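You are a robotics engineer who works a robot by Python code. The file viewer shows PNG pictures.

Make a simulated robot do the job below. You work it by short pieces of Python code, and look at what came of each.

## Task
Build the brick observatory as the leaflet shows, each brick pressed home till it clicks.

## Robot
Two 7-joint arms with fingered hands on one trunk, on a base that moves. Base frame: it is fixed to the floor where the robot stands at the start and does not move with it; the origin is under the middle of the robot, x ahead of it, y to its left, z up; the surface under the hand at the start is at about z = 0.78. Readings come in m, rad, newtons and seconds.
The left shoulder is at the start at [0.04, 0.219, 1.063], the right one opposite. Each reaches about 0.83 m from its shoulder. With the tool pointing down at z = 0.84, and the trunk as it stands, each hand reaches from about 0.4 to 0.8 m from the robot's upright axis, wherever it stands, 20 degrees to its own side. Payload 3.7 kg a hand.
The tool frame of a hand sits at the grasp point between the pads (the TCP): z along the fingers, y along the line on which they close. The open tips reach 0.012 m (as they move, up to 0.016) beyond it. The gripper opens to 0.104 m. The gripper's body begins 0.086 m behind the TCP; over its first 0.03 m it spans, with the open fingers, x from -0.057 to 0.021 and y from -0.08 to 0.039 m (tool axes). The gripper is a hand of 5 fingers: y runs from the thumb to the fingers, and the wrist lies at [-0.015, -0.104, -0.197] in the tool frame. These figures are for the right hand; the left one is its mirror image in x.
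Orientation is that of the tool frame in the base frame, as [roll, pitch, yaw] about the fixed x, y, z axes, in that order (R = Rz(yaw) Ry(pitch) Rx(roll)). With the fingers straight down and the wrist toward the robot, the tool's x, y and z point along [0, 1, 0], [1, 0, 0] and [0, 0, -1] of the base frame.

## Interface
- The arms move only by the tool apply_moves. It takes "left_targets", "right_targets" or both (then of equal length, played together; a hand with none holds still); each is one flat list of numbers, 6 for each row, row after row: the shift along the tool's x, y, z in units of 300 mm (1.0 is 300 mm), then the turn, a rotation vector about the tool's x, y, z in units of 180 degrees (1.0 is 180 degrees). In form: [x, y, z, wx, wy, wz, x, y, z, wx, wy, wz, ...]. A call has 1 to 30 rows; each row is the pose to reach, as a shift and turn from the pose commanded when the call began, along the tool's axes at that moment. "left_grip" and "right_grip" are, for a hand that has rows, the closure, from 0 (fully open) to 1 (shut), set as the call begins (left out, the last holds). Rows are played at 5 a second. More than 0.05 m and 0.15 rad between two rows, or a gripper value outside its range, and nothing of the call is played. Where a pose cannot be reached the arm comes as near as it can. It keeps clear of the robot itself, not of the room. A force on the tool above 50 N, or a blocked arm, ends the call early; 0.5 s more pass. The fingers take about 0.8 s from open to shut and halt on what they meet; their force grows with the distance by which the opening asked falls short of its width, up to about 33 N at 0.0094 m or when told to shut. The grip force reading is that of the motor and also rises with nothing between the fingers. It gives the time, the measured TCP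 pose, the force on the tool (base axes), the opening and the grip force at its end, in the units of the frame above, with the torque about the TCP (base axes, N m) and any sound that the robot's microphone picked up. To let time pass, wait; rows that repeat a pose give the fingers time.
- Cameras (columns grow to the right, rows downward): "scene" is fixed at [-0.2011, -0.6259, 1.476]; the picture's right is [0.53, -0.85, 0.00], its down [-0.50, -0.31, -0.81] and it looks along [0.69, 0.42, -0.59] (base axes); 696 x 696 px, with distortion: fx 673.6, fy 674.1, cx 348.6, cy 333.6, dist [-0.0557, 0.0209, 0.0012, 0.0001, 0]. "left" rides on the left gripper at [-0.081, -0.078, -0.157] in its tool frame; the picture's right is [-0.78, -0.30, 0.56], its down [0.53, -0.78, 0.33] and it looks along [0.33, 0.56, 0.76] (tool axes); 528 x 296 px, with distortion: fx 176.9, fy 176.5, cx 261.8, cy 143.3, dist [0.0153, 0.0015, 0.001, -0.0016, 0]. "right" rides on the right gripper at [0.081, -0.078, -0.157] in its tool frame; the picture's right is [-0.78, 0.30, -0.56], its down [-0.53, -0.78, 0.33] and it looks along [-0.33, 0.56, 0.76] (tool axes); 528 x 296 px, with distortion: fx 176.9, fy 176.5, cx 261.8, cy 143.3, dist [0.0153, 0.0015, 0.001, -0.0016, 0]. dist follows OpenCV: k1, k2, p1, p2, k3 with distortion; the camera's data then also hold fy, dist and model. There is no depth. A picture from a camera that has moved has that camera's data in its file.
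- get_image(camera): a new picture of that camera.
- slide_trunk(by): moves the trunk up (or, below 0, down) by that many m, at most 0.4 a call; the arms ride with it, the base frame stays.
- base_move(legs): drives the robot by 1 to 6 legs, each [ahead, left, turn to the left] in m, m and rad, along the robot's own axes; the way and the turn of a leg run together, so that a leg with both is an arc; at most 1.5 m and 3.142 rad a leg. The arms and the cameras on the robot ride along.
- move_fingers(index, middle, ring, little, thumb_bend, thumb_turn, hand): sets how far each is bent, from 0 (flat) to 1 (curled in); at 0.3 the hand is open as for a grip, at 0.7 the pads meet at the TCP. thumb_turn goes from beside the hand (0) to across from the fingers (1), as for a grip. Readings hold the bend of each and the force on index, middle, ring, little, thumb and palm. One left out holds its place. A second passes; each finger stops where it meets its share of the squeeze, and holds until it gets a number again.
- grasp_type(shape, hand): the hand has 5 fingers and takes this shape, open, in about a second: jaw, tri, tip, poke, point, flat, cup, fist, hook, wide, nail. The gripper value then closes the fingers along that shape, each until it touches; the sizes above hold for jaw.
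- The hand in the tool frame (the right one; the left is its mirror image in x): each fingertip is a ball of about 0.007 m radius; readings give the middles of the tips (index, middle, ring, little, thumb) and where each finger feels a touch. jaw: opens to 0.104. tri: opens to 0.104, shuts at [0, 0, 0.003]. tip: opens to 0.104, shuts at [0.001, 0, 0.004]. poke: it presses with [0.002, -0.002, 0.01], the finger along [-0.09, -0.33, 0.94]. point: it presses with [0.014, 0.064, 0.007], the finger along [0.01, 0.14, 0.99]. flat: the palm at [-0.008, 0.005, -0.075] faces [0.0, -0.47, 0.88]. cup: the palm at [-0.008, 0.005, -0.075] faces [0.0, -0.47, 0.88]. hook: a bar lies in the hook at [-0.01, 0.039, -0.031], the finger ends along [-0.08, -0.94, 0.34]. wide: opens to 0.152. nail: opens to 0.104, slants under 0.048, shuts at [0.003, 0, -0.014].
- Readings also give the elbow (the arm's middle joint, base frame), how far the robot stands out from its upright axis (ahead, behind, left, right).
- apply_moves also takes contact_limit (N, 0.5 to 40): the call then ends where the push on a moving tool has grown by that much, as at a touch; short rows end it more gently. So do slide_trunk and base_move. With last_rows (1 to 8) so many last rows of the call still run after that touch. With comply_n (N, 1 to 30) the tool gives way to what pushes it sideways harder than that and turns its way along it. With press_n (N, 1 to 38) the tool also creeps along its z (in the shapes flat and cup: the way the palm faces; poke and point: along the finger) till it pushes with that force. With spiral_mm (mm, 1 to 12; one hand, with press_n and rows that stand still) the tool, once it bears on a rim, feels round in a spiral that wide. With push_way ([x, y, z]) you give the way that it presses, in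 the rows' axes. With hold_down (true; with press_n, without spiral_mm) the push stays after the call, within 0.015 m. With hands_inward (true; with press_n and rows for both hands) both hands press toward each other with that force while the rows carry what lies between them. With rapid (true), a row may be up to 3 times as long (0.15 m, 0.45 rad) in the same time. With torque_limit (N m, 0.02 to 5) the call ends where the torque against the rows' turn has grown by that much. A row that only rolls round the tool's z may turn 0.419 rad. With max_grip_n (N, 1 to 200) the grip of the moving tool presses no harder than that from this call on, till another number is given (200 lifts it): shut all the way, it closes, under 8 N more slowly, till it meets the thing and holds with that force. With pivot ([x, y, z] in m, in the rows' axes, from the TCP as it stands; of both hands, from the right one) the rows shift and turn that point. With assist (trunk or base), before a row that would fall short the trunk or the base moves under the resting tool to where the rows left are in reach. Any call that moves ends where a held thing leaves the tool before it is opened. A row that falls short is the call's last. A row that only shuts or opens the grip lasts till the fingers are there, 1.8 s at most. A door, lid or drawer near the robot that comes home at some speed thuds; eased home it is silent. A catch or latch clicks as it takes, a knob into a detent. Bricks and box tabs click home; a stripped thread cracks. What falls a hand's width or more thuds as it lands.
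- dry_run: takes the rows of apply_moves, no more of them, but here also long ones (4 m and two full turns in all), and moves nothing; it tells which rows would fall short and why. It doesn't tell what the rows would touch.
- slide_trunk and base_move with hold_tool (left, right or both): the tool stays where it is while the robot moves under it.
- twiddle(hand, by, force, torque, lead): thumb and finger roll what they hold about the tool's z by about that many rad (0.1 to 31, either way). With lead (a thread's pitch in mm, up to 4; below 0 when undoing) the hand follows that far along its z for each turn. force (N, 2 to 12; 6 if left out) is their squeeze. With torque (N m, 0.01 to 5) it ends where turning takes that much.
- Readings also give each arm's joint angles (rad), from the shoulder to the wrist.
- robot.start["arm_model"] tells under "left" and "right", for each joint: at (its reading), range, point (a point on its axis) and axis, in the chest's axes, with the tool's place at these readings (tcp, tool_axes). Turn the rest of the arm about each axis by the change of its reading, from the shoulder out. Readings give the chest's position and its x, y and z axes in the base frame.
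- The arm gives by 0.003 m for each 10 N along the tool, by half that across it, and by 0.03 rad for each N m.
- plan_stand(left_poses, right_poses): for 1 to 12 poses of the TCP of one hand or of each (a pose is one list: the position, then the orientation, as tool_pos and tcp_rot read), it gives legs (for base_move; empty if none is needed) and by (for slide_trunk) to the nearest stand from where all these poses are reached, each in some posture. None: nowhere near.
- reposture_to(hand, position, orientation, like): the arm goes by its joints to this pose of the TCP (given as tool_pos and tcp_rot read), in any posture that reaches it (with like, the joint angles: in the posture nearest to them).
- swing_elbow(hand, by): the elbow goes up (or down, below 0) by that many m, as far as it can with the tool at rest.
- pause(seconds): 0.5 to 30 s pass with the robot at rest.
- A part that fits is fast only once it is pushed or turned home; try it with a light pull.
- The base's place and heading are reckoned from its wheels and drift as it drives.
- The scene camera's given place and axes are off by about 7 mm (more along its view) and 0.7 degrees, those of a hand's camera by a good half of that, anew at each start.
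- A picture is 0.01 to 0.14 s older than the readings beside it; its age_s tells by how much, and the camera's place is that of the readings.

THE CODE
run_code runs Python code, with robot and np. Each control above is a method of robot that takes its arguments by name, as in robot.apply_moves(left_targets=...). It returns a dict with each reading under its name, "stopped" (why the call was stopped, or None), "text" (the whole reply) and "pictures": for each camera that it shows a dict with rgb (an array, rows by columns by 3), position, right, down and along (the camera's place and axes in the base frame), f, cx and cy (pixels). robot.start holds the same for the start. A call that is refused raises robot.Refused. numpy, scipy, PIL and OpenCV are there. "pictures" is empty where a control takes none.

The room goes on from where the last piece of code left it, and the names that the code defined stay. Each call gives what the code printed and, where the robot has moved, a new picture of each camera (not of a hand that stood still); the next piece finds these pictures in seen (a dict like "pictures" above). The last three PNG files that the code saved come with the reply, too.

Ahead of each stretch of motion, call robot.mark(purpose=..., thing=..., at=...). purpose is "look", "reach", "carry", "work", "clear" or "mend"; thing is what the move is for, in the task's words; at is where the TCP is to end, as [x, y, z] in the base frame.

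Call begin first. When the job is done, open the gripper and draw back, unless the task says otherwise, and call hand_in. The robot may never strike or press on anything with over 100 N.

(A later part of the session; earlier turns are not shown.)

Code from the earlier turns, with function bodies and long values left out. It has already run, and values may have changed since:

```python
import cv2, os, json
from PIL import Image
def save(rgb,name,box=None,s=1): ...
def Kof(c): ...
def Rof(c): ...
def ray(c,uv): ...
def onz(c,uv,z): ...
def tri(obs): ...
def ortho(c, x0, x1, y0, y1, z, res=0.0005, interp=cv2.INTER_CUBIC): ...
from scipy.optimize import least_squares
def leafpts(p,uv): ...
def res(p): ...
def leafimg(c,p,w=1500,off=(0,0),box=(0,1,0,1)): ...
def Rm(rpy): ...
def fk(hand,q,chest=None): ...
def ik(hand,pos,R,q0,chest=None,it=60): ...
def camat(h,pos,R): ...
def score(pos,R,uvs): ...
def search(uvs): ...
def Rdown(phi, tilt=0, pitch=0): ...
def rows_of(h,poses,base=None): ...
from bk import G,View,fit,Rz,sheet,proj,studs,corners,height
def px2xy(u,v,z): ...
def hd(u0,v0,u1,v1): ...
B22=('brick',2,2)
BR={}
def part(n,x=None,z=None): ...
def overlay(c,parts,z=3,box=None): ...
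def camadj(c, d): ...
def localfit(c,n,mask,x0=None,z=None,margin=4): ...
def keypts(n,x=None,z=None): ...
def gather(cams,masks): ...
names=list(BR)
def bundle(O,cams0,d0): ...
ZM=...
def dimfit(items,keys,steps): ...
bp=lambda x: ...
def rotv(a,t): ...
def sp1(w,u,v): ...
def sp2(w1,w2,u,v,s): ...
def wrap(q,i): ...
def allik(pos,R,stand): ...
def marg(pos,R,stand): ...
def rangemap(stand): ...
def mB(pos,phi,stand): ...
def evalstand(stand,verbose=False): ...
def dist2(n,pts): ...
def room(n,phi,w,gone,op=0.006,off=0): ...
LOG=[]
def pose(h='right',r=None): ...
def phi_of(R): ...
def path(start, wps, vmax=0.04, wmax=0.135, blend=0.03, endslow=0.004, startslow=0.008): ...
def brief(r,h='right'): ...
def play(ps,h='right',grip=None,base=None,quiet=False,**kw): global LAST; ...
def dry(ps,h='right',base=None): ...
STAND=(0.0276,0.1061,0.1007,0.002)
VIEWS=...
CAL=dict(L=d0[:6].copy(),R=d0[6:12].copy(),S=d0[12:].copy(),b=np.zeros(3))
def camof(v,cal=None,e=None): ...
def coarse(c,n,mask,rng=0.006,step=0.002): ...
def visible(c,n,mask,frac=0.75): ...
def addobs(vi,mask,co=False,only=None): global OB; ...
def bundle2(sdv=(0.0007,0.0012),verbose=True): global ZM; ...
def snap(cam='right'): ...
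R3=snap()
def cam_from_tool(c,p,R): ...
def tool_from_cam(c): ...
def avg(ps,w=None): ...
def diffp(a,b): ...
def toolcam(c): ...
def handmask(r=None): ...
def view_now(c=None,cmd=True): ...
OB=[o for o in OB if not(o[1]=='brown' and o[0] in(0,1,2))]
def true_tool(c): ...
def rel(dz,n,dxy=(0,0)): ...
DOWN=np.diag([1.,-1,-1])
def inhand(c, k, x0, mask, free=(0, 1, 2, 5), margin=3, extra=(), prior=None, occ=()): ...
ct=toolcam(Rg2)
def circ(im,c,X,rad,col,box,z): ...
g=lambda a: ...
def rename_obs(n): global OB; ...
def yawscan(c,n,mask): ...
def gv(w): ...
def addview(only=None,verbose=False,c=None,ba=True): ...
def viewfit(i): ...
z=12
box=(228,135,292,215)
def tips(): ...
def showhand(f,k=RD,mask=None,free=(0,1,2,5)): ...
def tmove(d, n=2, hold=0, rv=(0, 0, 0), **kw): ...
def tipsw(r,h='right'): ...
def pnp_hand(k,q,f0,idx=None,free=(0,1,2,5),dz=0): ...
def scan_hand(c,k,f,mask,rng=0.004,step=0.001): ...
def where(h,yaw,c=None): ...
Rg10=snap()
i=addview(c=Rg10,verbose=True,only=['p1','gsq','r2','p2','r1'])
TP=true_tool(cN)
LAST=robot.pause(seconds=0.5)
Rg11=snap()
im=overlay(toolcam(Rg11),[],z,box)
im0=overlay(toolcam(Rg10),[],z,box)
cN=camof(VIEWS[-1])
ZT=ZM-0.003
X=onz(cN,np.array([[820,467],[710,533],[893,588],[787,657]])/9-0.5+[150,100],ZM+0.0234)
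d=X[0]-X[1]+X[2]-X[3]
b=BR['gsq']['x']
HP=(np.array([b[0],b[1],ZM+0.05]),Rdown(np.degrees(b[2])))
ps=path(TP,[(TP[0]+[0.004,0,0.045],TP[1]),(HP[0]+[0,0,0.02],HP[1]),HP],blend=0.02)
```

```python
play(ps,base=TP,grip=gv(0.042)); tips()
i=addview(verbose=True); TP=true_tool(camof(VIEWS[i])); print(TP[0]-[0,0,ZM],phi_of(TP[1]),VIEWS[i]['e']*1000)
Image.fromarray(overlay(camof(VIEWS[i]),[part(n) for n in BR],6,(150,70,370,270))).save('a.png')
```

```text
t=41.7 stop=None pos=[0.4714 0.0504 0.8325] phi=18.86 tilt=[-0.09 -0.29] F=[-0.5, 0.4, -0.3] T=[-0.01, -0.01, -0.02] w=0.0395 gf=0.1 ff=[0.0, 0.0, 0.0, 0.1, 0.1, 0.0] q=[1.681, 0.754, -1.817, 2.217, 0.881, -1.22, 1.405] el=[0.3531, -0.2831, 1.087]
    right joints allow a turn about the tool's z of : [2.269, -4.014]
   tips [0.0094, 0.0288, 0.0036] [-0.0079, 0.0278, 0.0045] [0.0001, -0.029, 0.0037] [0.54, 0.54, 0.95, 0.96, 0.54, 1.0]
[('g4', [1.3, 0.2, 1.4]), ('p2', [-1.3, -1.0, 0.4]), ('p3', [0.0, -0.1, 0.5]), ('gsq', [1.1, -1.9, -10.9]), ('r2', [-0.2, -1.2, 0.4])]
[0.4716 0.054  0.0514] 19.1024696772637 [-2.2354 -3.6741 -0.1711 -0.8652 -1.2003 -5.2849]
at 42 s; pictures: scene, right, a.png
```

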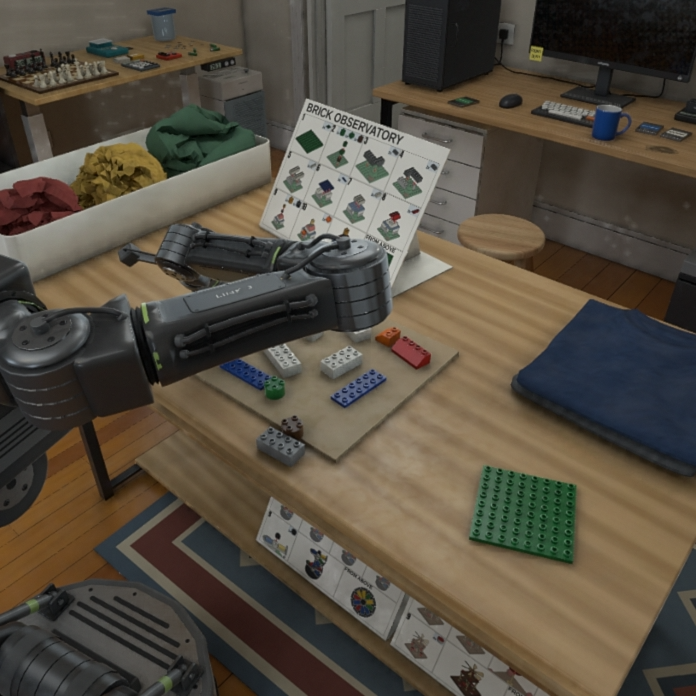

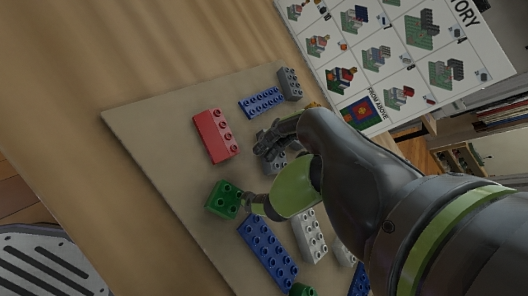

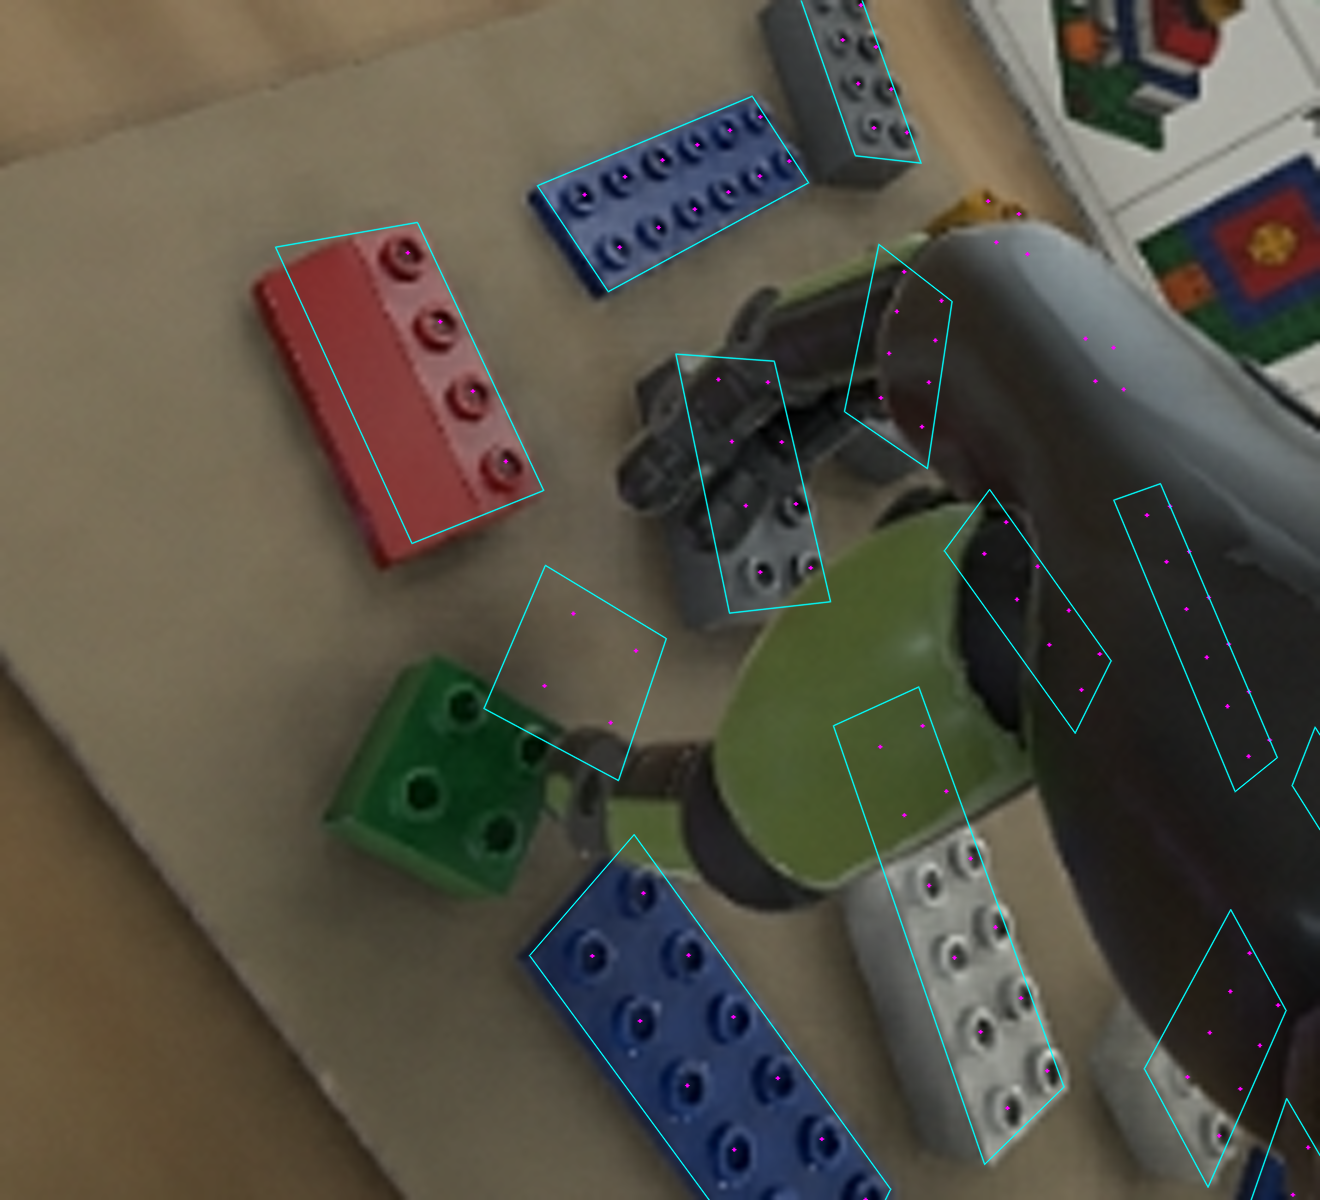

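```python
print(LOG[-1]['text'][-600:])
OB=[o for o in OB if not(o[0]==i and o[1]=='gsq')]; viewfit(i)
for n in('gsq','ground'): BR[n]['gone']=True
print(addobs(i,handmask())); viewfit(i); print(addobs(i,handmask())); viewfit(i); print(VIEWS[i]['e']*1000)
cN=camof(VIEWS[i]); TP=true_tool(cN); print(TP[0]-[0,0,ZM],phi_of(TP[1]))
X=onz(cN,np.array([[465,706],[421,793],[498,835]])/6-0.5+[150,70],ZM+0.0234); print(X,np.linalg.norm(X[0]-X[1]),np.linalg.norm(X[2]-X[1]))
Sn=dict(camof(VIEWS[2])); Sn['rgb']=seen['scene']['rgb']
Image.fromarray(overlay(Sn,[part(n) for n in BR],5,(200,310,460,480))).save('a.png')
print([ (np.round(p-[0,0,ZM],3).tolist(),round(phi_of(R))) for p,R in ps])
```

```text
, 0.1, 0.0]
right_fingertips: [[0.0094, 0.0288, 0.0036], [-0.0079, 0.0278, 0.0045], [-0.0251, -0.0078, -0.0565], [-0.0357, -0.0083, -0.0613], [0.0001, -0.029, 0.0037]]
right_joint angles: [1.681, 0.754, -1.817, 2.217, 0.881, -1.22, 1.405]
right_elbow: [0.3531, -0.2831, 1.087]
right joints allow a turn about the tool's z of: [2.269, -4.014]
trunk travel left (down, up): [-0.303, 0.169]
robot x, y, heading: [0.028, 0.1071, 0.103]
stands out: [0.501, 0.399, 0.58, 0.49]
chest position: [0.0282, 0.107, 1.0632]
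chest axes: [[0.9949, 0.1004, -0.001], [-0.1004, 0.9949, -0.0008], [0.0009, 0.0009, 1.0]]
[('g4', [0.9, 0.4, 1.1]), ('p2', [0.4, -1.5, 0.3]), ('p3', [0.2, 0.1, 0.3]), ('r2', [0.4, -0.7, 0.3])]
[('g4', [0.5, 0.2, 0.7]), ('p2', [-0.4, 0.1, -0.0]), ('p3', [-0.0, 0.2, 0.2]), ('r2', [0.2, -0.2, 0.1])]
[-2.621  -3.6066  0.7448 -0.0027 -1.1266 -1.023 ]
[0.472  0.0543 0.0504] 18.943631225027637
[[0.4454 0.064  0.8047]
 [0.4292 0.0594 0.8047]
 [0.4339 0.0439 0.8047]] 0.016792533308171133 0.016246966812633504
[([0.397, -0.173, 0.034], 91), ([0.4, -0.171, 0.059], 90), ([0.408, -0.149, 0.065], 83), ([0.415, -0.125, 0.066], 76), ([0.423, -0.101, 0.067], 68), ([0.43, -0.078, 0.067], 60), ([0.437, -0.054, 0.068], 52), ([0.445, -0.03, 0.068], 45), ([0.452, -0.006, 0.069], 37), ([0.459, 0.015, 0.069], 30), ([0.464, 0.032, 0.07], 25), ([0.469, 0.045, 0.069], 20), ([0.47, 0.049, 0.058], 19), ([0.47, 0.049, 0.05], 19)]
at 42 s; pictures: a.png
```

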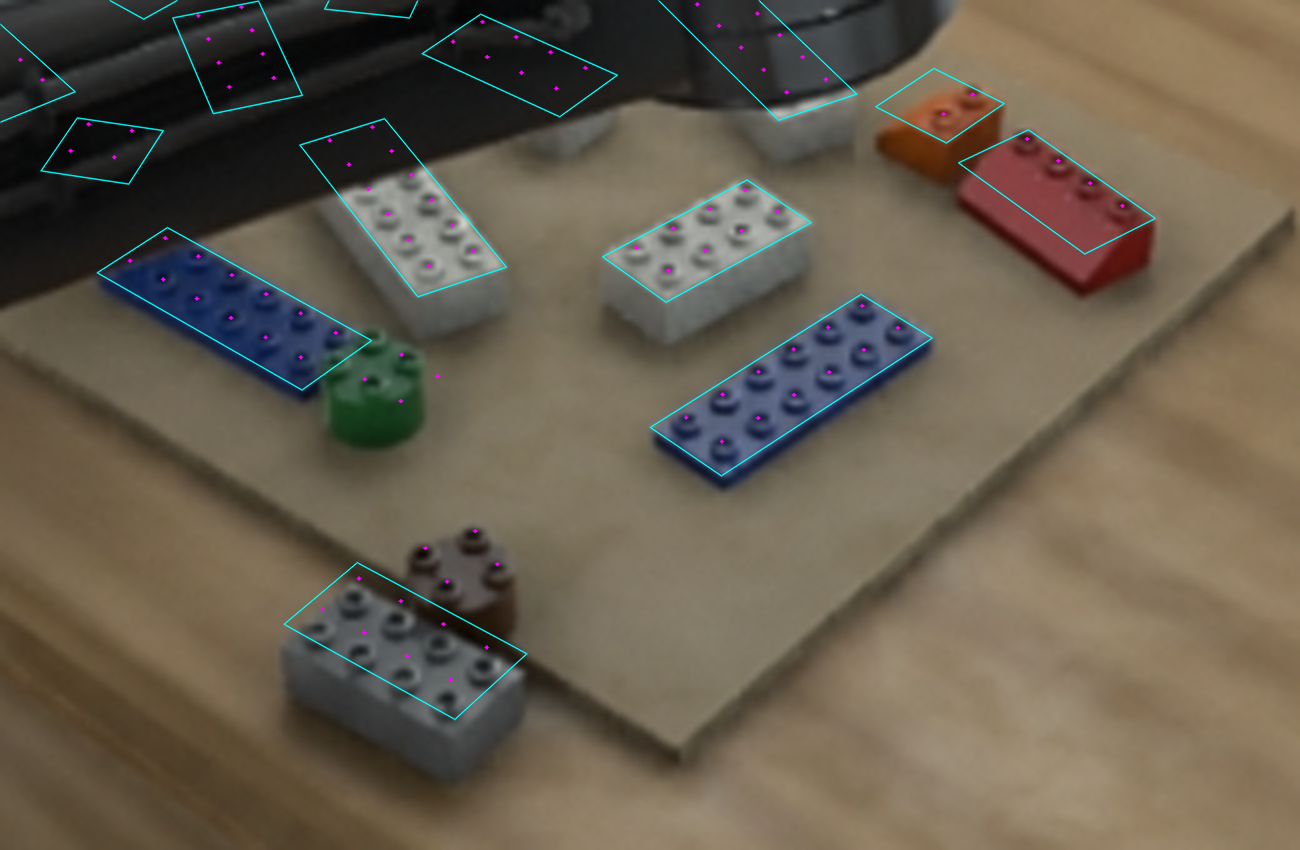

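```python
ims=[]
for j in range(5,len(VIEWS)-1):
    c=camof(VIEWS[j]); q=proj(c,[[*BR['ground']['x'][:2],ZM+0.01]])[0].astype(int); bx=(q[0]-25,q[1]-25,q[0]+25,q[1]+25)
    ims.append(g(overlay(c,[part('ground')],6,bx)))
for j in range(5,len(VIEWS)-1):
    c=camof(VIEWS[j]); q=proj(c,[[*BR['gsq']['x'][:2],ZM+0.01]])[0].astype(int); bx=(q[0]-25,max(0,q[1]-25),q[0]+25,q[1]+25)
    ims.append(g(overlay(c,[part('gsq')],6,bx)))
sheet(ims,'a.png',1300)
print(len(VIEWS),[ (j,(VIEWS[j]['e']*1000).round(1).tolist()) for j in range(5,len(VIEWS))])
```

```text
14 [(5, [-0.3, -0.1, 0.8, -2.6, 0.7, 1.3]), (6, [-1.3, -0.1, -0.2, -0.3, 0.3, 0.2]), (7, [-0.1, 0.6, 0.9, 0.5, 0.8, -0.5]), (8, [-1.0, 0.4, 0.5, -0.1, 0.2, 0.4]), (9, [-1.3, 0.5, 1.0, -0.7, 0.0, -0.1]), (10, [-0.5, 0.5, 0.2, -1.2, -0.6, 0.2]), (11, [-0.1, -0.2, 1.3, -0.5, -0.4, 0.2]), (12, [-0.7, 0.4, 1.1, -1.1, -0.9, 0.2]), (13, [-2.6, -3.6, 0.7, -0.0, -1.1, -1.0])]
at 42 s; pictures: a.png
```

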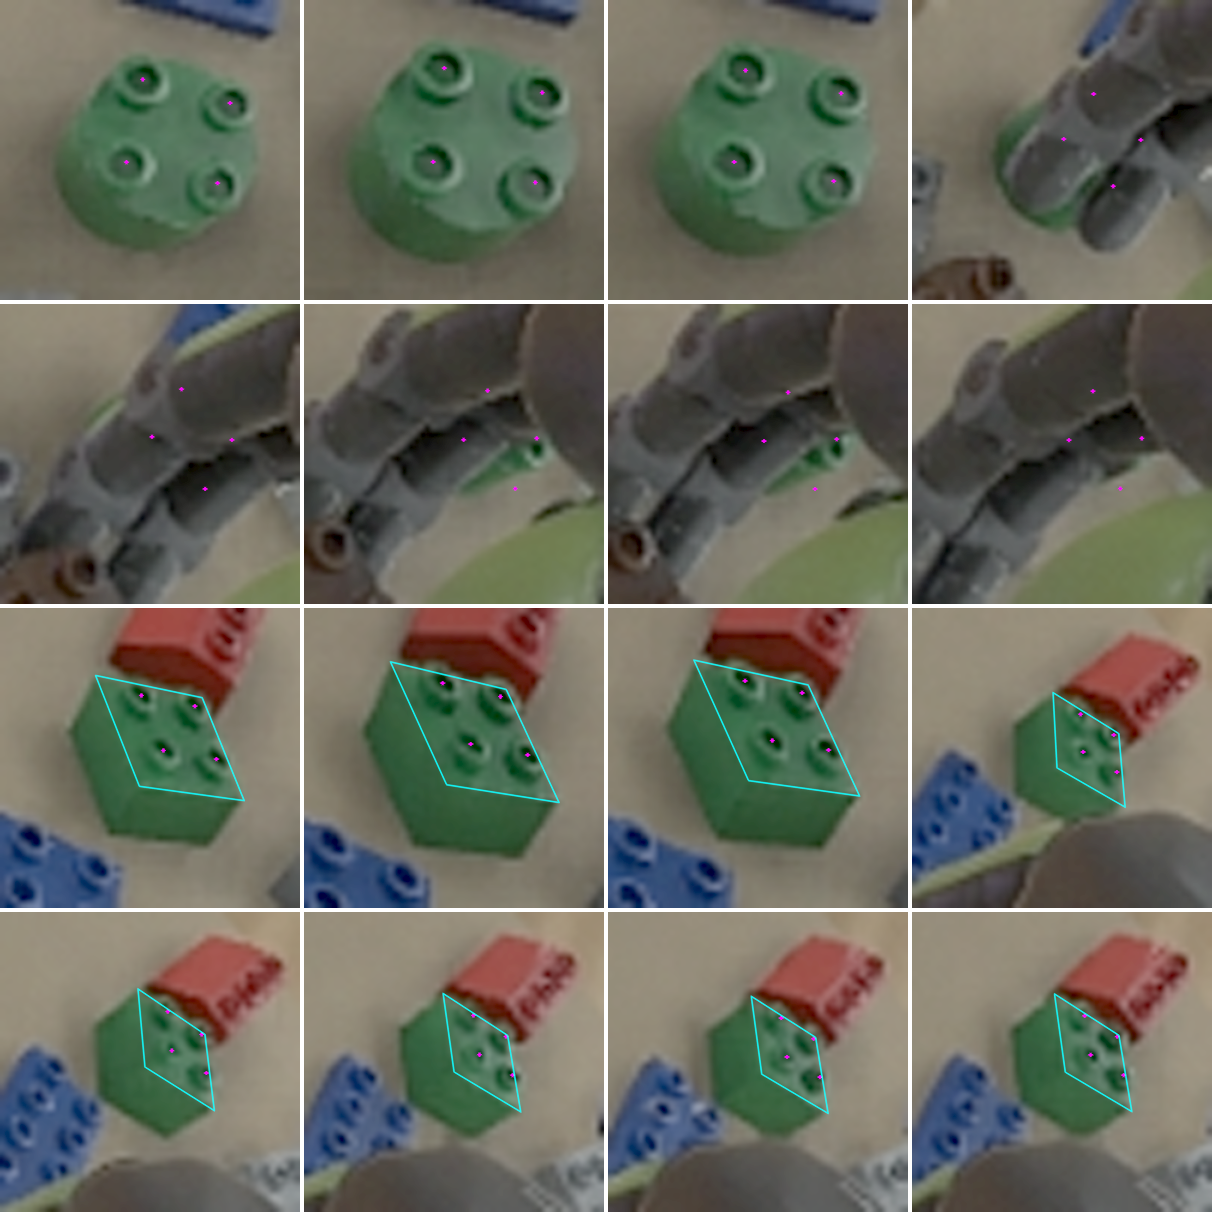

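```python
d=X[0]-X[1]; BR['gsq']['x']=np.r_[((X[0]+X[2])/2)[:2],np.arctan2(d[1],d[0])]; BR['gsq']['gone']=False; rename_obs('gsq')
for _ in range(2): BR['gsq']['x']=localfit(cN,'gsq',handmask())[0]
b=BR['gsq']['x']; print(b,np.degrees(b[2]))
robot.mark(purpose='reach',thing='green square brick',at=[b[0],b[1],ZM+0.02])
HP=(np.array([b[0],b[1],ZM+0.046]),Rdown(np.degrees(b[2])))
print(mB([b[0],b[1],0.8],np.degrees(b[2]),STAND))
ps=path(TP,[HP],vmax=0.008,startslow=0.004,endslow=0.003); play(ps+[ps[-1]],base=TP); tips()
i=addview(verbose=True); TP=true_tool(camof(VIEWS[i])); print(TP[0]-[0,0,ZM],phi_of(TP[1]),VIEWS[i]['e']*1000)
Image.fromarray(overlay(camof(VIEWS[i]),[part(n) for n in BR],6,(150,70,370,270))).save('a.png')
```

```text
[0.4395 0.0537 0.2925] 16.759431242409175
0.2222622930693574
t=43.1 stop=None pos=[0.4375 0.0503 0.8276] phi=16.69 tilt=[-0.49 -0.29] F=[0.3, 0.8, 0.6] T=[0.0, -0.01, -0.05] w=0.0395 gf=0.0 ff=[0.1, 0.1, 0.0, 0.1, 0.0, 0.0] q=[1.653, 0.747, -1.815, 2.334, 0.819, -1.326, 1.539] el=[0.3526, -0.2855, 1.0779]
    right joints allow a turn about the tool's z of : [1.571, -4.189]
   tips [0.0094, 0.0288, 0.0036] [-0.0079, 0.0278, 0.0045] [0.0001, -0.029, 0.0037] [0.54, 0.54, 0.95, 0.96, 0.54, 1.0]
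[('g4', [0.8, 0.2, 0.7]), ('p3', [0.3, -0.2, -0.1]), ('gsq', [0.2, -0.9, 0.3]), ('gold', [-0.2, -0.0, 0.4]), ('r2', [0.5, -1.0, -0.0])]
[0.4383 0.0538 0.0456] 16.72816837108436 [-2.4756 -2.9196  0.0563 -0.4365 -1.6004 -0.1577]
at 43 s; pictures: scene, right, a.png
```

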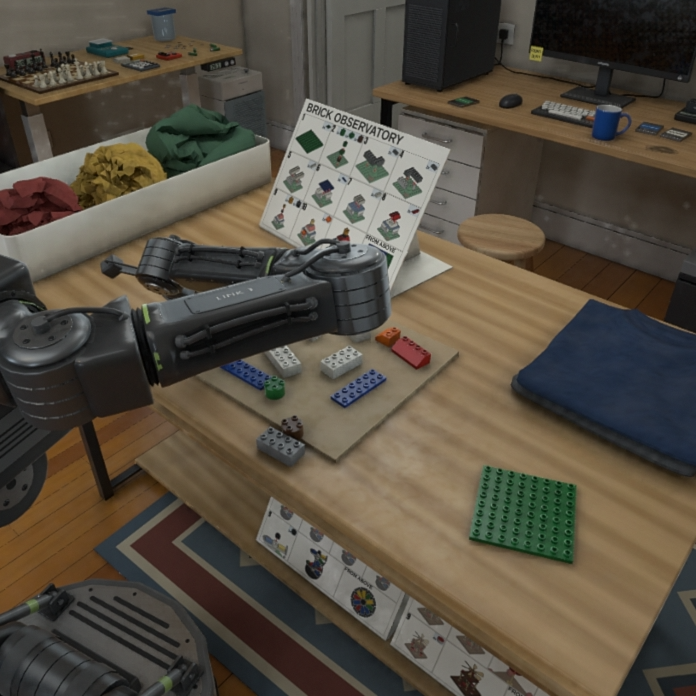

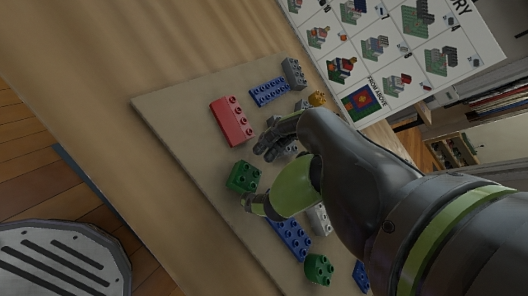

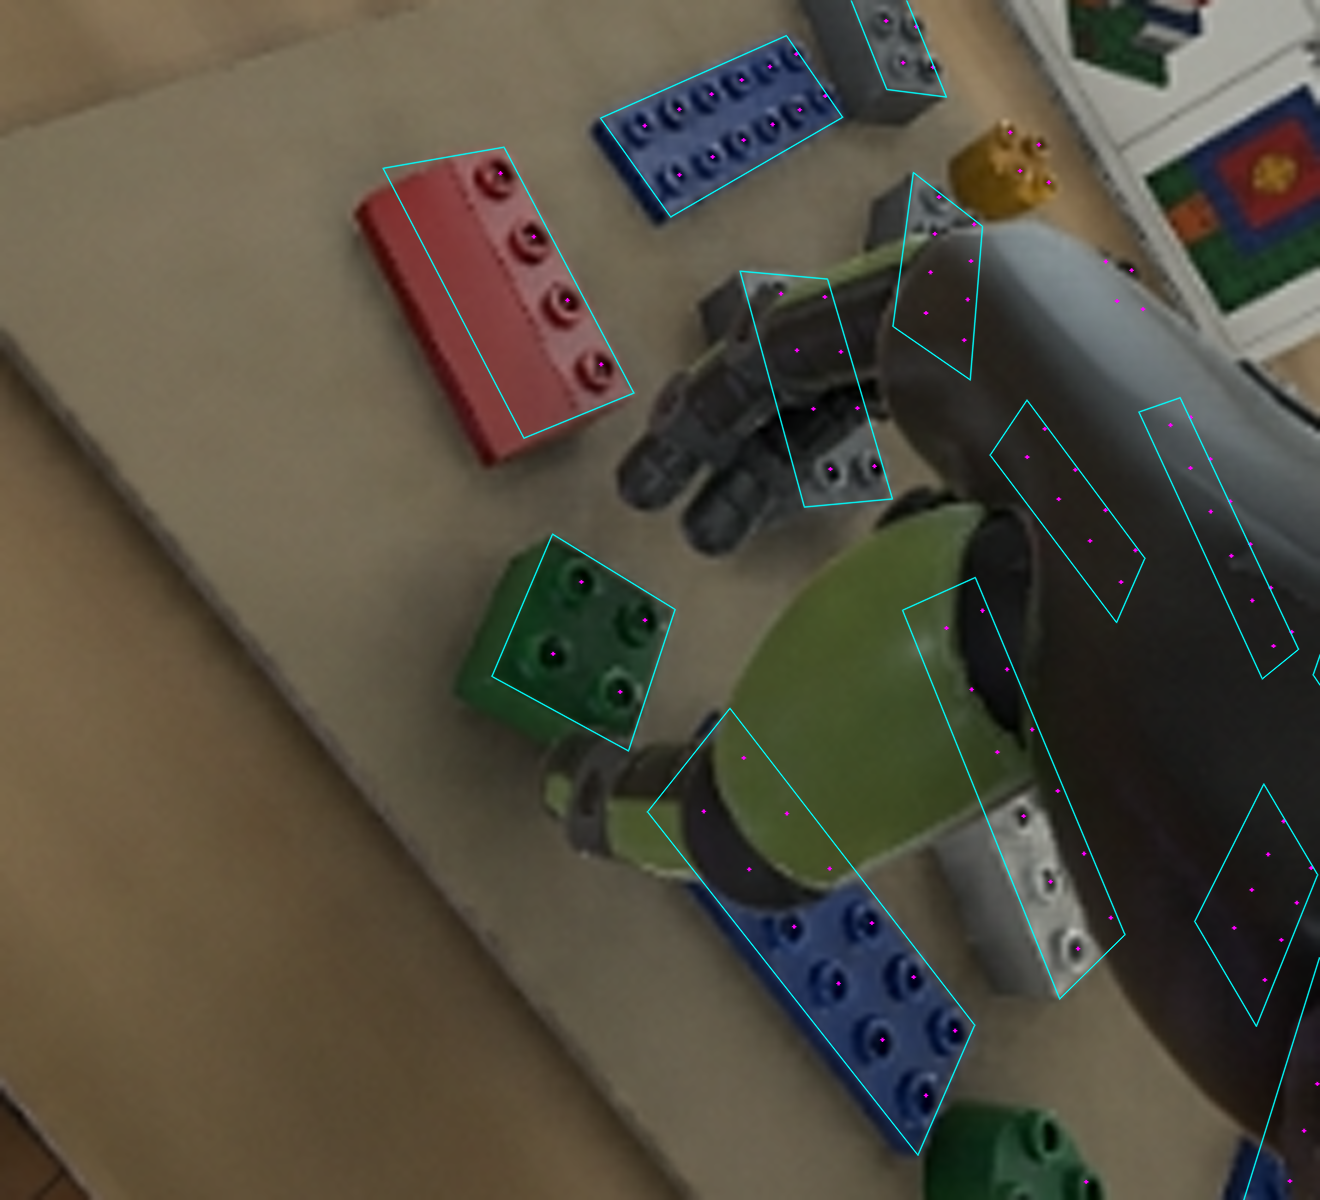

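```python
OB=[o for o in OB if not(o[1]=='p1' and o[0]<7) and not(o[1]=='p2' and o[0]>8) and not(o[1]=='ground' and o[0]>7) and o[1] not in('brown','g1')]
for j in(13,14): print(addobs(j,VIEWS[j]['mask'])); 
OB=[o for o in OB if not(o[1]=='p2' and o[0]>8)]
keep={n:BR[n]['x'].copy() for n in('brown','g1')}
def bundle3(sdv=(0.0007,0.0012),verbose=True,scale=True):
    global ZM
    nv=len(VIEWS); byv=[[o for o in OB if o[0]==i] for i in range(nv)]; nm=[n for n in names if any(o[1]==n for o in OB)]
    from scipy.sparse import lil_matrix
    def unpack(p): return dict(L=p[:6],R=p[6:12],S=p[12:18],b=p[18:21]),p[21],p[22],p[23:23+6*nv].reshape(-1,6),p[23+6*nv:].reshape(-1,3)
    def res(p):
        cal,z,s,E,X=unpack(p); r=[]; kp={}
        for i,n in enumerate(nm):
            k=keypts(n,X[i],z); c0=np.r_[X[i][:2],z]; kp[n]=c0+(k-c0)*(1+s)
        for i,v in enumerate(VIEWS):
            if byv[i]: r.append((proj(camof(v,cal,E[i]),np.vstack([kp[o[1]] for o in byv[i]]))-np.vstack([o[2] for o in byv[i]])).ravel()/0.4)
            r.append(E[i]/np.repeat(sdv,3)*(1 if v['t']!='S' else 30))
        for k,s_ in (('L',.55),('R',.55),('S',1)): r.append(cal[k]/s_/np.r_[0.005,0.005,0.008,[0.007]*3])
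        r.append(cal['b']/[0.004,0.004,0.006]); r.append([(z-0.78)/0.006,s/(0.02 if scale else 1e-5)]); return np.concatenate(r)
    p0=np.r_[CAL['L'],CAL['R'],CAL['S'],CAL['b'],ZM,0,np.ravel([v.get('e',np.zeros(6)) for v in VIEWS]),np.ravel([BR[n]['x'] for n in nm])]
    f=least_squares(res,p0,loss='soft_l1',f_scale=1.5,x_scale=0.001,max_nfev=15); cal,z,s,E,X=unpack(f.x)
    CAL.update(cal); ZM=z
    for v,e in zip(VIEWS,E): v['e']=e
    for n,x in zip(nm,X): BR[n]['x']=x
    sd=np.sqrt(np.diag(np.linalg.inv(f.jac.T@f.jac)))
    if verbose: print('R',cal['R']*1000,'+-',sd[6:12]*1000,'\nS',cal['S']*1000,'b',cal['b']*1000,'ZM',z,sd[21],'scale',s,sd[22],'med',np.median(np.abs(f.fun))*.4); print((E*1000).round(1))
old=toolcam(R3); oldZM=ZM
bundle3()
new=toolcam(R3); print(old['position'],new['position'],ZM-oldZM)
T=np.array(LAST['right_fingertips'])[[0,1,4]]; print(proj(old,T),proj(new,T))
```

```text
[('g4', [0.5, 0.2, 0.5]), ('p2', [-0.3, 0.2, 0.0]), ('p3', [-0.1, 0.2, 0.2]), ('gsq', [-0.0, 0.0, -0.0]), ('r2', [0.3, -0.3, 0.1])]
[('g4', [0.8, 0.2, 0.4]), ('p3', [-0.0, 0.1, -0.1]), ('gsq', [-0.2, 0.1, 0.2]), ('gold', [-0.3, 0.2, 0.0]), ('r2', [0.2, -0.4, -0.1])]
R [ 0.8103  3.1114 -1.5798 -0.4715  4.1187  4.5699] +- [1.4395 1.053  1.892  1.5944 1.1226 1.8392] 
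S [  7.0609  -3.1531  -1.2237  11.1224  -7.941  -11.8859] b [ 0.0407 -1.6984  0.9872] ZM 0.7860001465898125 0.002466002706348156 scale -0.013644987972875723 0.002486401888944974 med 0.06348599951803635
[[ 0.1  0.1  0.   0.   0.1 -0.2]
 [ 0.2 -0.1 -0.1 -0.1 -0.1  0.1]
 [ 0.  -0.  -0.   0.  -0.  -0. ]
 [-0.2  0.5 -0.4 -0.2 -0.8 -1.5]
 [ 0.1  0.5  0.8  0.5 -0.1 -0.4]
 [ 0.2 -0.2  0.3 -1.7  0.7  1.5]
 [-0.6 -0.3 -1.   0.3  0.3  0.4]
 [ 0.6  0.5 -0.4  0.6  0.6 -0.3]
 [-0.3 -0.1  0.   0.2  0.   0.4]
 [-0.4 -0.   0.4 -0.1 -0.2  0.3]
 [ 0.1  0.4 -0.6 -0.2  0.1 -0.2]
 [ 0.4 -0.5  0.3  0.4  0.2 -0.1]
 [-0.1  0.1  0.2 -0.1 -0.2 -0. ]
 [-0.3 -0.5  0.2  0.1 -0.1  0.2]
 [ 0.2 -0.1  0.1 -0.2  0.   0. ]]
[ 0.079  -0.0812 -0.1567] [ 0.0794 -0.0818 -0.1581] 0.004662618017854392
[[258.852  147.5096]
 [269.4814 155.9158]
 [248.7703 198.0424]] [[258.6798 147.7438]
 [269.2236 156.1058]
 [248.5524 197.8719]]
at 43 s; pictures: none, as the robot has not moved
```

```python
SC=1-0.0136
for k in('p','H','hp','hb','rs','hs','ri','lip','dh'): G[k]*=SC
def keypts(n,x=None,z=None):
    k,p,R,_=part(n,x,z); a=k[1]*G['p']*0.35; b=k[2]*G['p']*0.35
    return np.array([[sx*a,sy*b,height(k)] for sx in(-1,1) for sy in(-1,1)])@R.T+p
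for j in(13,14): print(addobs(j,VIEWS[j]['mask']))
OB=[o for o in OB if not(o[1]=='p2' and o[0]>8)]
bundle3(verbose=False); ct=toolcam(R3); print(G,ZM,CAL['R'])
TP=true_tool(camof(VIEWS[14])); b=BR['gsq']['x']; print(TP[0]-[0,0,ZM],b)
GP=(np.array([b[0],b[1],ZM+0.0185]),Rdown(np.degrees(b[2])))
ps=path(TP,[GP],vmax=0.008,endslow=0.002,startslow=0.005)
r=play(ps+[GP],base=TP); tips()
Rq0=snap()
if abs(r['right_wrist_force'][2])<2:
    r=tmove([0,0,0],1,0,grip=1.0,max_grip_n=6); tips()
    LAST=robot.pause(seconds=0.6); brief(LAST); tips()
Rq1=snap()
ims=[]
for c in(Rq0,Rq1):
    im=overlay(toolcam(c),[(B22,np.array([0,0,0.0185]),DOWN,'h')],z,box); ims.append(g(im))
sheet(ims,'a.png',1700)
```

```text
[('g4', [0.2, -0.2, 0.3]), ('p2', [-0.8, 0.3, -0.1]), ('p3', [-0.3, 0.1, 0.1]), ('gsq', [0.0, -0.0, -0.0]), ('r2', [0.0, -0.0, -0.1])]
[('g4', [0.5, 0.1, 0.3]), ('p3', [-0.2, 0.1, -0.1]), ('gsq', [0.0, 0.1, 0.1]), ('gold', [-0.2, -0.1, -0.1]), ('r2', [-0.0, -0.1, -0.2])]
{'p': 0.015782400000000002, 'H': 0.018938879999999998, 'hp': 0.00631296, 'hb': 0.00631296, 'rs': 0.004636080000000001, 'hs': 0.00414288, 'ri': 0.0029592000000000004, 'lip': 0.0054252, 'gap': 0.0001, 'dh': 0.0034524000000000004} 0.7860128858078147 [ 0.0008  0.0031 -0.0016 -0.0005  0.0041  0.0046]
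[0.4382 0.0498 0.0416] [0.4373 0.0507 0.2954]
t=44.3 stop=None pos=[0.4364 0.0514 0.8056] phi=17.20 tilt=[0.49 0.11] F=[0.0, 0.3, 0.2] T=[0.02, -0.01, 0.0] w=0.0395 gf=0.1 ff=[0.0, 0.1, 0.0, 0.0, 0.0, 0.1] q=[1.616, 0.737, -1.859, 2.314, 0.763, -1.292, 1.555] el=[0.3555, -0.2813, 1.0681]
    right joints allow a turn about the tool's z of : [1.571, -0.873]
   tips [0.0094, 0.0288, 0.0036] [-0.0079, 0.0278, 0.0045] [0.0001, -0.029, 0.0037] [0.54, 0.54, 0.95, 0.96, 0.54, 1.0]
t=45.4 stop=None pos=[0.4368 0.0516 0.8073] phi=17.20 tilt=[0.21 0.17] F=[2.2, -1.3, 7.2] T=[0.1, -0.24, -0.04] w=0.0156 gf=3.8 ff=[0.1, 0.1, 0.1, 0.0, 0.0, 0.0] q=[1.62, 0.738, -1.857, 2.314, 0.764, -1.293, 1.553] el=[0.3555, -0.2813, 1.0681]
    left_mean force : [0.21, 0.01, 0.37]
    right_mean force : [0.98, 0.04, 1.72]
    right joints allow a turn about the tool's z of : [1.571, -0.873]
   tips [0.0097, 0.017, 0.0048] [-0.0078, 0.0155, 0.0047] [-0.0007, -0.0223, 0.0032] [0.61, 0.62, 0.95, 0.96, 0.62, 1.0]
t=46.0 stop=None pos=[0.436  0.0513 0.8056] phi=17.20 tilt=[0.26 0.17] F=[1.3, 0.0, 3.6] T=[0.05, -0.2, -0.01] w=0.0139 gf=6.0 ff=[0.1, 0.0, 0.1, 0.0, 0.0, 0.1] q=[1.616, 0.738, -1.857, 2.316, 0.763, -1.292, 1.555] el=[0.3555, -0.2813, 1.0681]
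    left_mean force : [0.04, -0.17, 0.14]
    right_mean force : [1.26, 0.22, 2.69]
   tips [0.009, 0.0161, 0.0041] [-0.0078, 0.0155, 0.0047] [-0.0006, -0.0198, 0.0052] [0.62, 0.62, 0.98, 0.99, 0.64, 1.0]
at 46 s; pictures: scene, right, a.png
```

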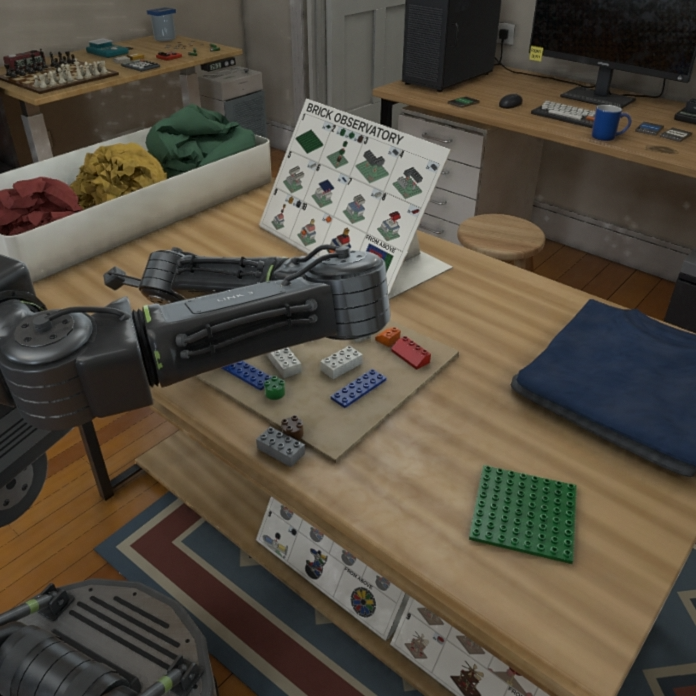

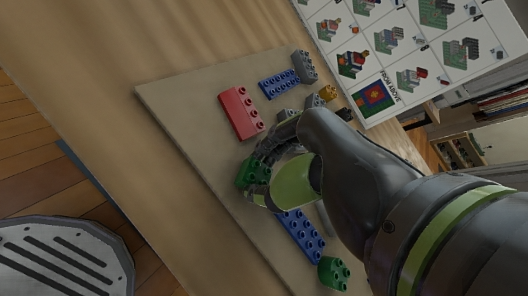

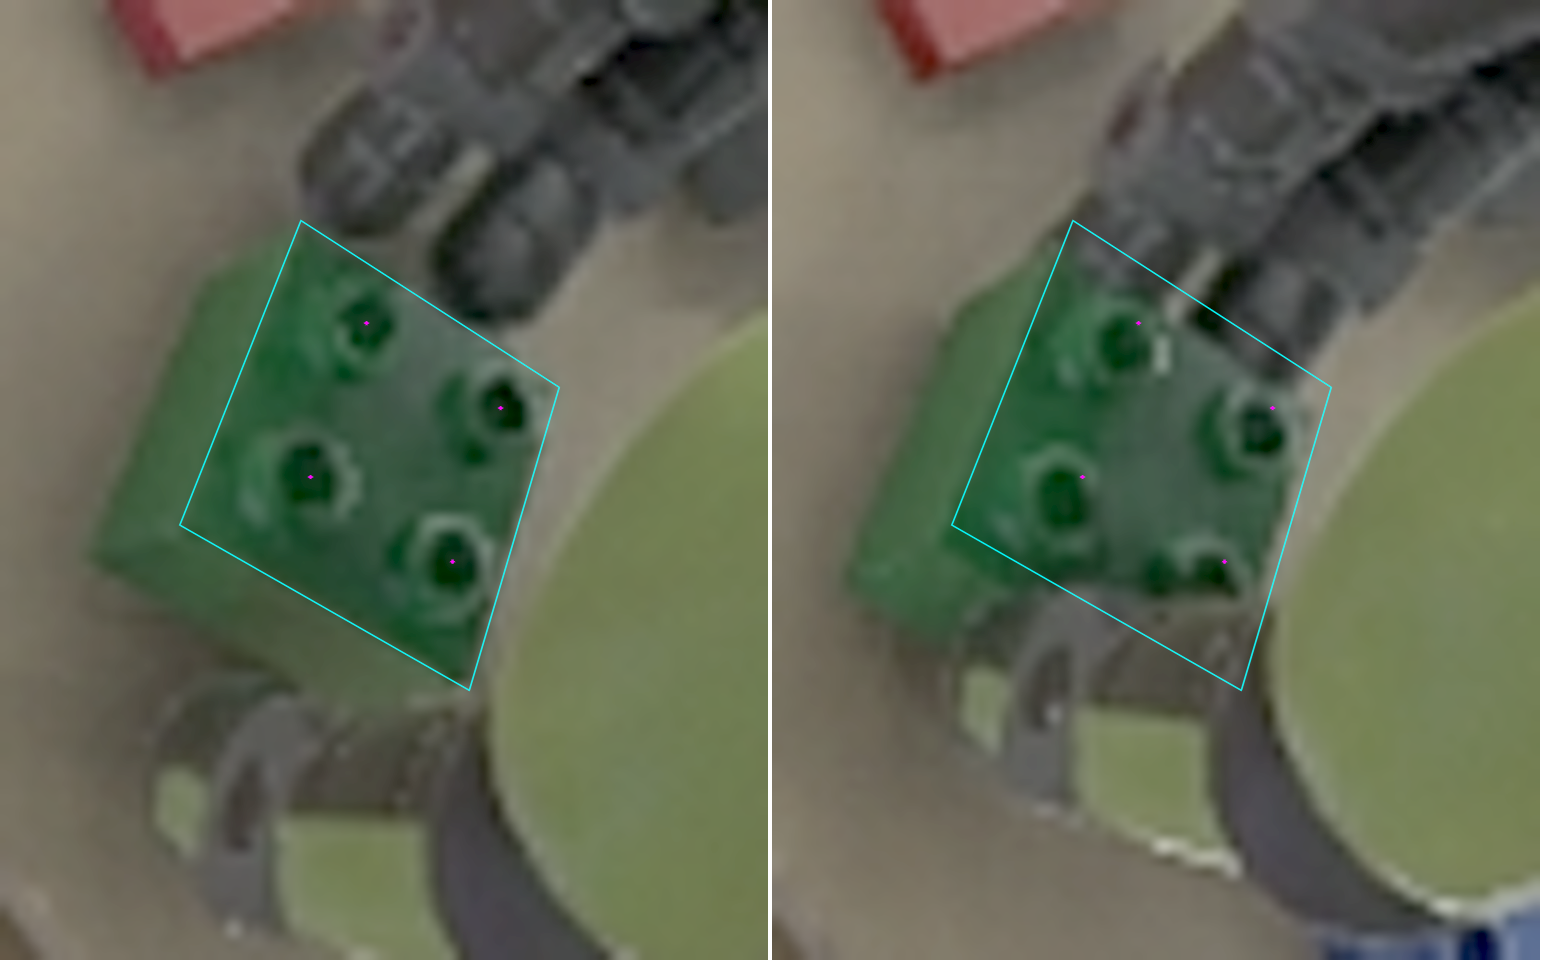

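```python
robot.mark(purpose='carry',thing='green square brick',at=[0.437,0.051,ZM+0.04])
r=tmove([0,0,-0.02],4,3); tips()
Rq2=snap()
ims=[]
for c in(Rq1,Rq2):
    im=overlay(toolcam(c),[(B22,np.array([0,0,0.0185]),DOWN,'h')],z,box); ims.append(g(im))
sheet(ims,'a.png',1700)
```

```text
t=47.6 stop=None pos=[0.4371 0.0508 0.8256] phi=17.20 tilt=[0.38 0.  ] F=[-0.3, 0.5, -0.6] T=[0.04, -0.01, -0.05] w=0.0155 gf=6.4 ff=[3.9, 4.5, 0.0, 0.0, 8.5, 0.0] q=[1.656, 0.745, -1.822, 2.327, 0.833, -1.311, 1.532] el=[0.3543, -0.2849, 1.0822]
    left_mean force : [0.14, 0.13, -0.27]
    right_mean force : [-0.14, 0.08, 0.16]
    right_touch : [[0.0089, 0.0141, 0.0038], [-0.0076, 0.0139, 0.0069], None, None, [-0.0002, -0.0175, 0.0043]]
    right joints allow a turn about the tool's z of : [1.571, -4.189]
   tips [0.0087, 0.016, 0.0046] [-0.009, 0.0157, 0.0062] [-0.0006, -0.0198, 0.0052] [0.63, 0.63, 1.0, 1.0, 0.63, 1.0]
at 48 s; pictures: scene, right, a.png
```

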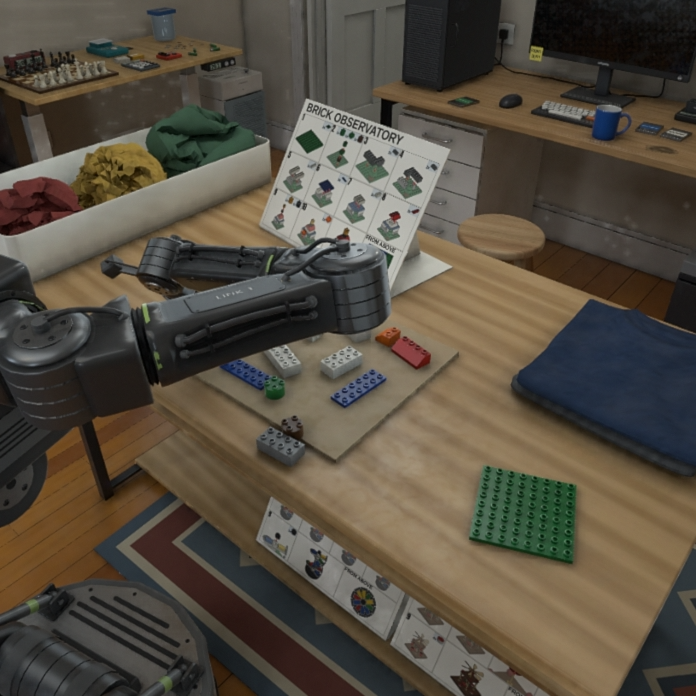

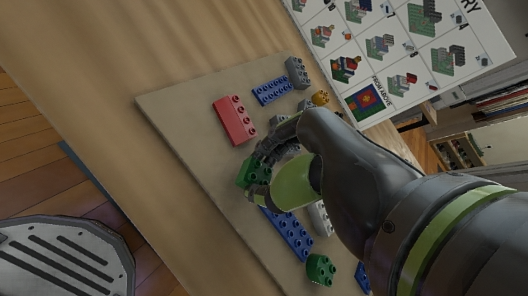

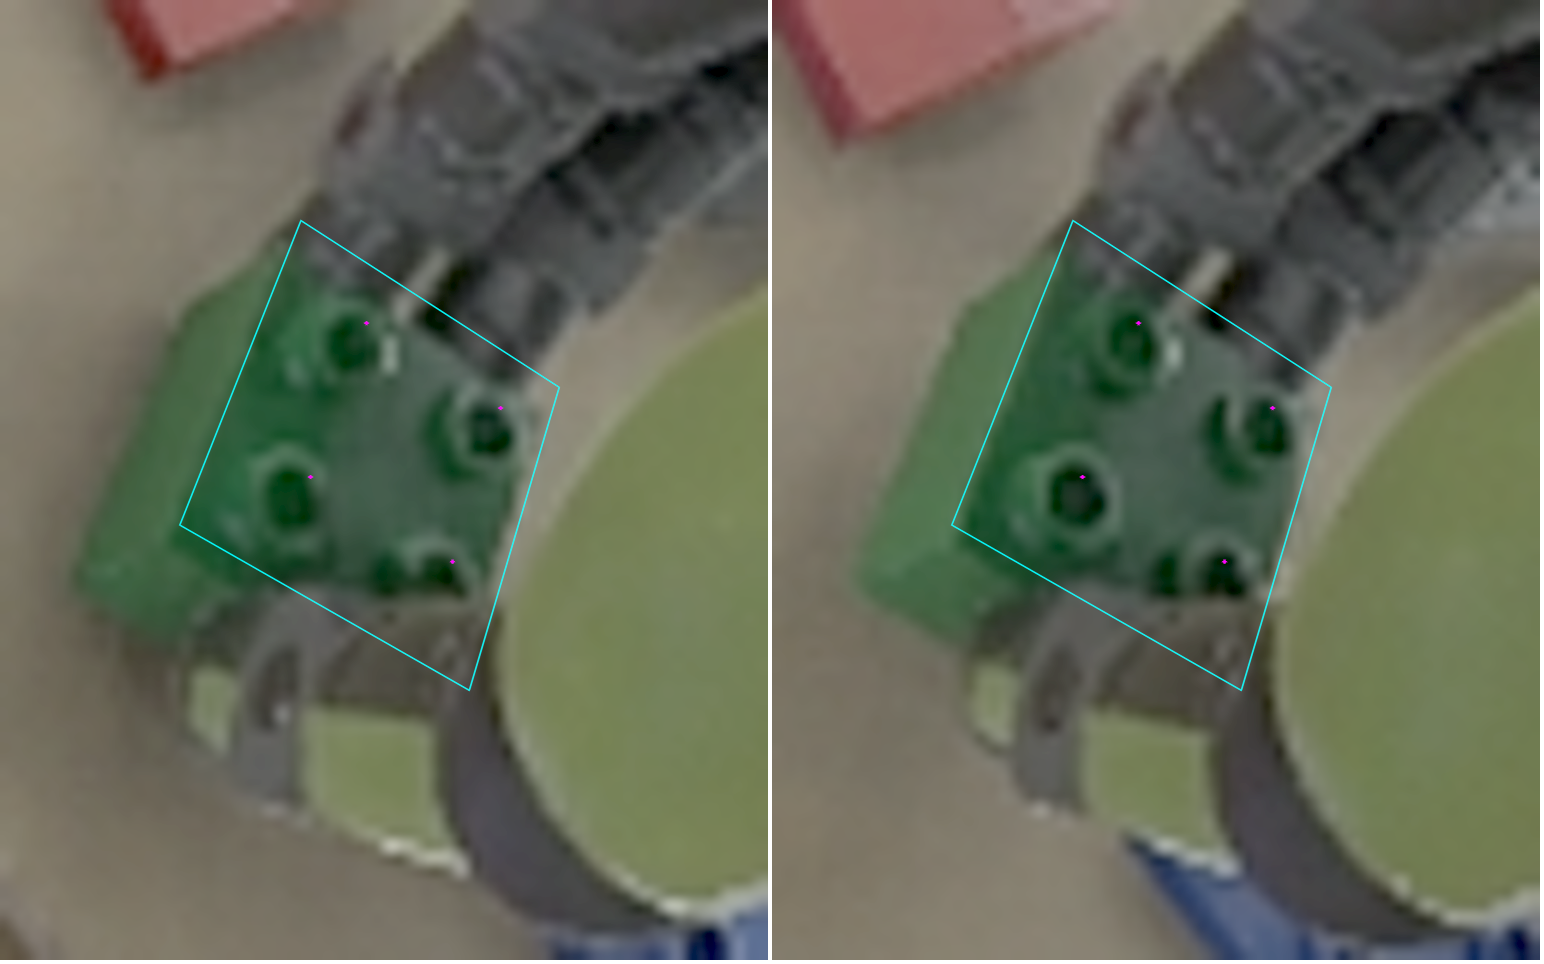

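```python
def gripmask(r=None):
    r=LAST if r is None else r
    T=proj(ct,np.array(r['right_fingertips'])); m=np.zeros((296,528),np.uint8); t=T[4]
    # thumb and its ball, which stand in front of a held brick
    dx=(t-[250.5,190.0])
    cv2.fillPoly(m,[np.round(np.array([t+[-9,-2],t+[-4,-8],t+[6,-8],[269+0.2*dx[0],183+0.75*dx[1]],[271,172+0.4*dx[1]],[280,160+0.2*dx[1]],[296,152],[296,112],[312,103],[335,108],[380,140],[420,170],[470,170],[528,185],[528,296],[370,296],[366,270],[328,235],[320,205],[283,222+0.5*dx[1]],t+[12,22],t+[-3,16],t+[-10,8]])).astype(np.int32)],1)
    return m
fq=np.array([0,-0.0017,0.0185,0,0,0])
def hand_pose(c,k,f0,free=(0,1,5),scan=True):
    mk=gripmask(); f=scan_hand(c,k,f0,mk,0.002,0.001) if scan else f0
    return inhand(c,k,f,mk,free=free)
for c in(Rq0,Rq2):
    f,sd,cost,v,pt=hand_pose(c,B22,fq if c is Rq2 else fq*[1,0,1,1,1,1]); print(f,cost)
LAST=robot.pause(seconds=3); brief(LAST); tips()
Rq3=snap(); f,sd,cost,v,pt=hand_pose(Rq3,B22,fq); print(f,cost)
f2,sd,cost,v2,pt2=hand_pose(Rq3,B22,f,free=(0,2,3,4,5),scan=False); print(f2,sd,cost)
sheet([g(v.show([pt],12)),g(v2.show([pt2],12))],'a.png')
```

```text
[-0.0001 -0.      0.0185  0.      0.      0.0137] 0.2917364505471489
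[-0.0003 -0.0019  0.0185  0.      0.      0.0064] 0.2981120802128043
t=50.6 stop=None pos=[0.4371 0.0509 0.8256] phi=17.20 tilt=[0.38 0.  ] F=[0.3, 0.1, 0.7] T=[0.02, 0.01, -0.01] w=0.0156 gf=5.3 ff=[4.0, 4.7, 0.1, 0.0, 8.7, 0.1] q=[1.656, 0.745, -1.822, 2.327, 0.833, -1.311, 1.532] el=[0.3543, -0.2849, 1.0822]
    left_mean force : [-0.03, -0.15, 0.07]
    right_mean force : [0.05, 0.13, -0.07]
    right_touch : [[0.009, 0.0136, 0.0044], [-0.0067, 0.0141, 0.0076], None, None, [0.0014, -0.0182, 0.0038]]
   tips [0.0087, 0.016, 0.0046] [-0.009, 0.0157, 0.0062] [-0.0003, -0.021, 0.0038] [0.63, 0.63, 1.0, 1.0, 0.63, 1.0]
[ 0.0002 -0.0021  0.0185  0.      0.      0.0222] 0.3387776664349487
[-0.0001 -0.0021  0.0197  0.0319  0.0123  0.0271] [0.0002 0.0002 0.0063 0.007  0.0045] 0.32409358707545355
at 51 s; pictures: scene, a.png
```

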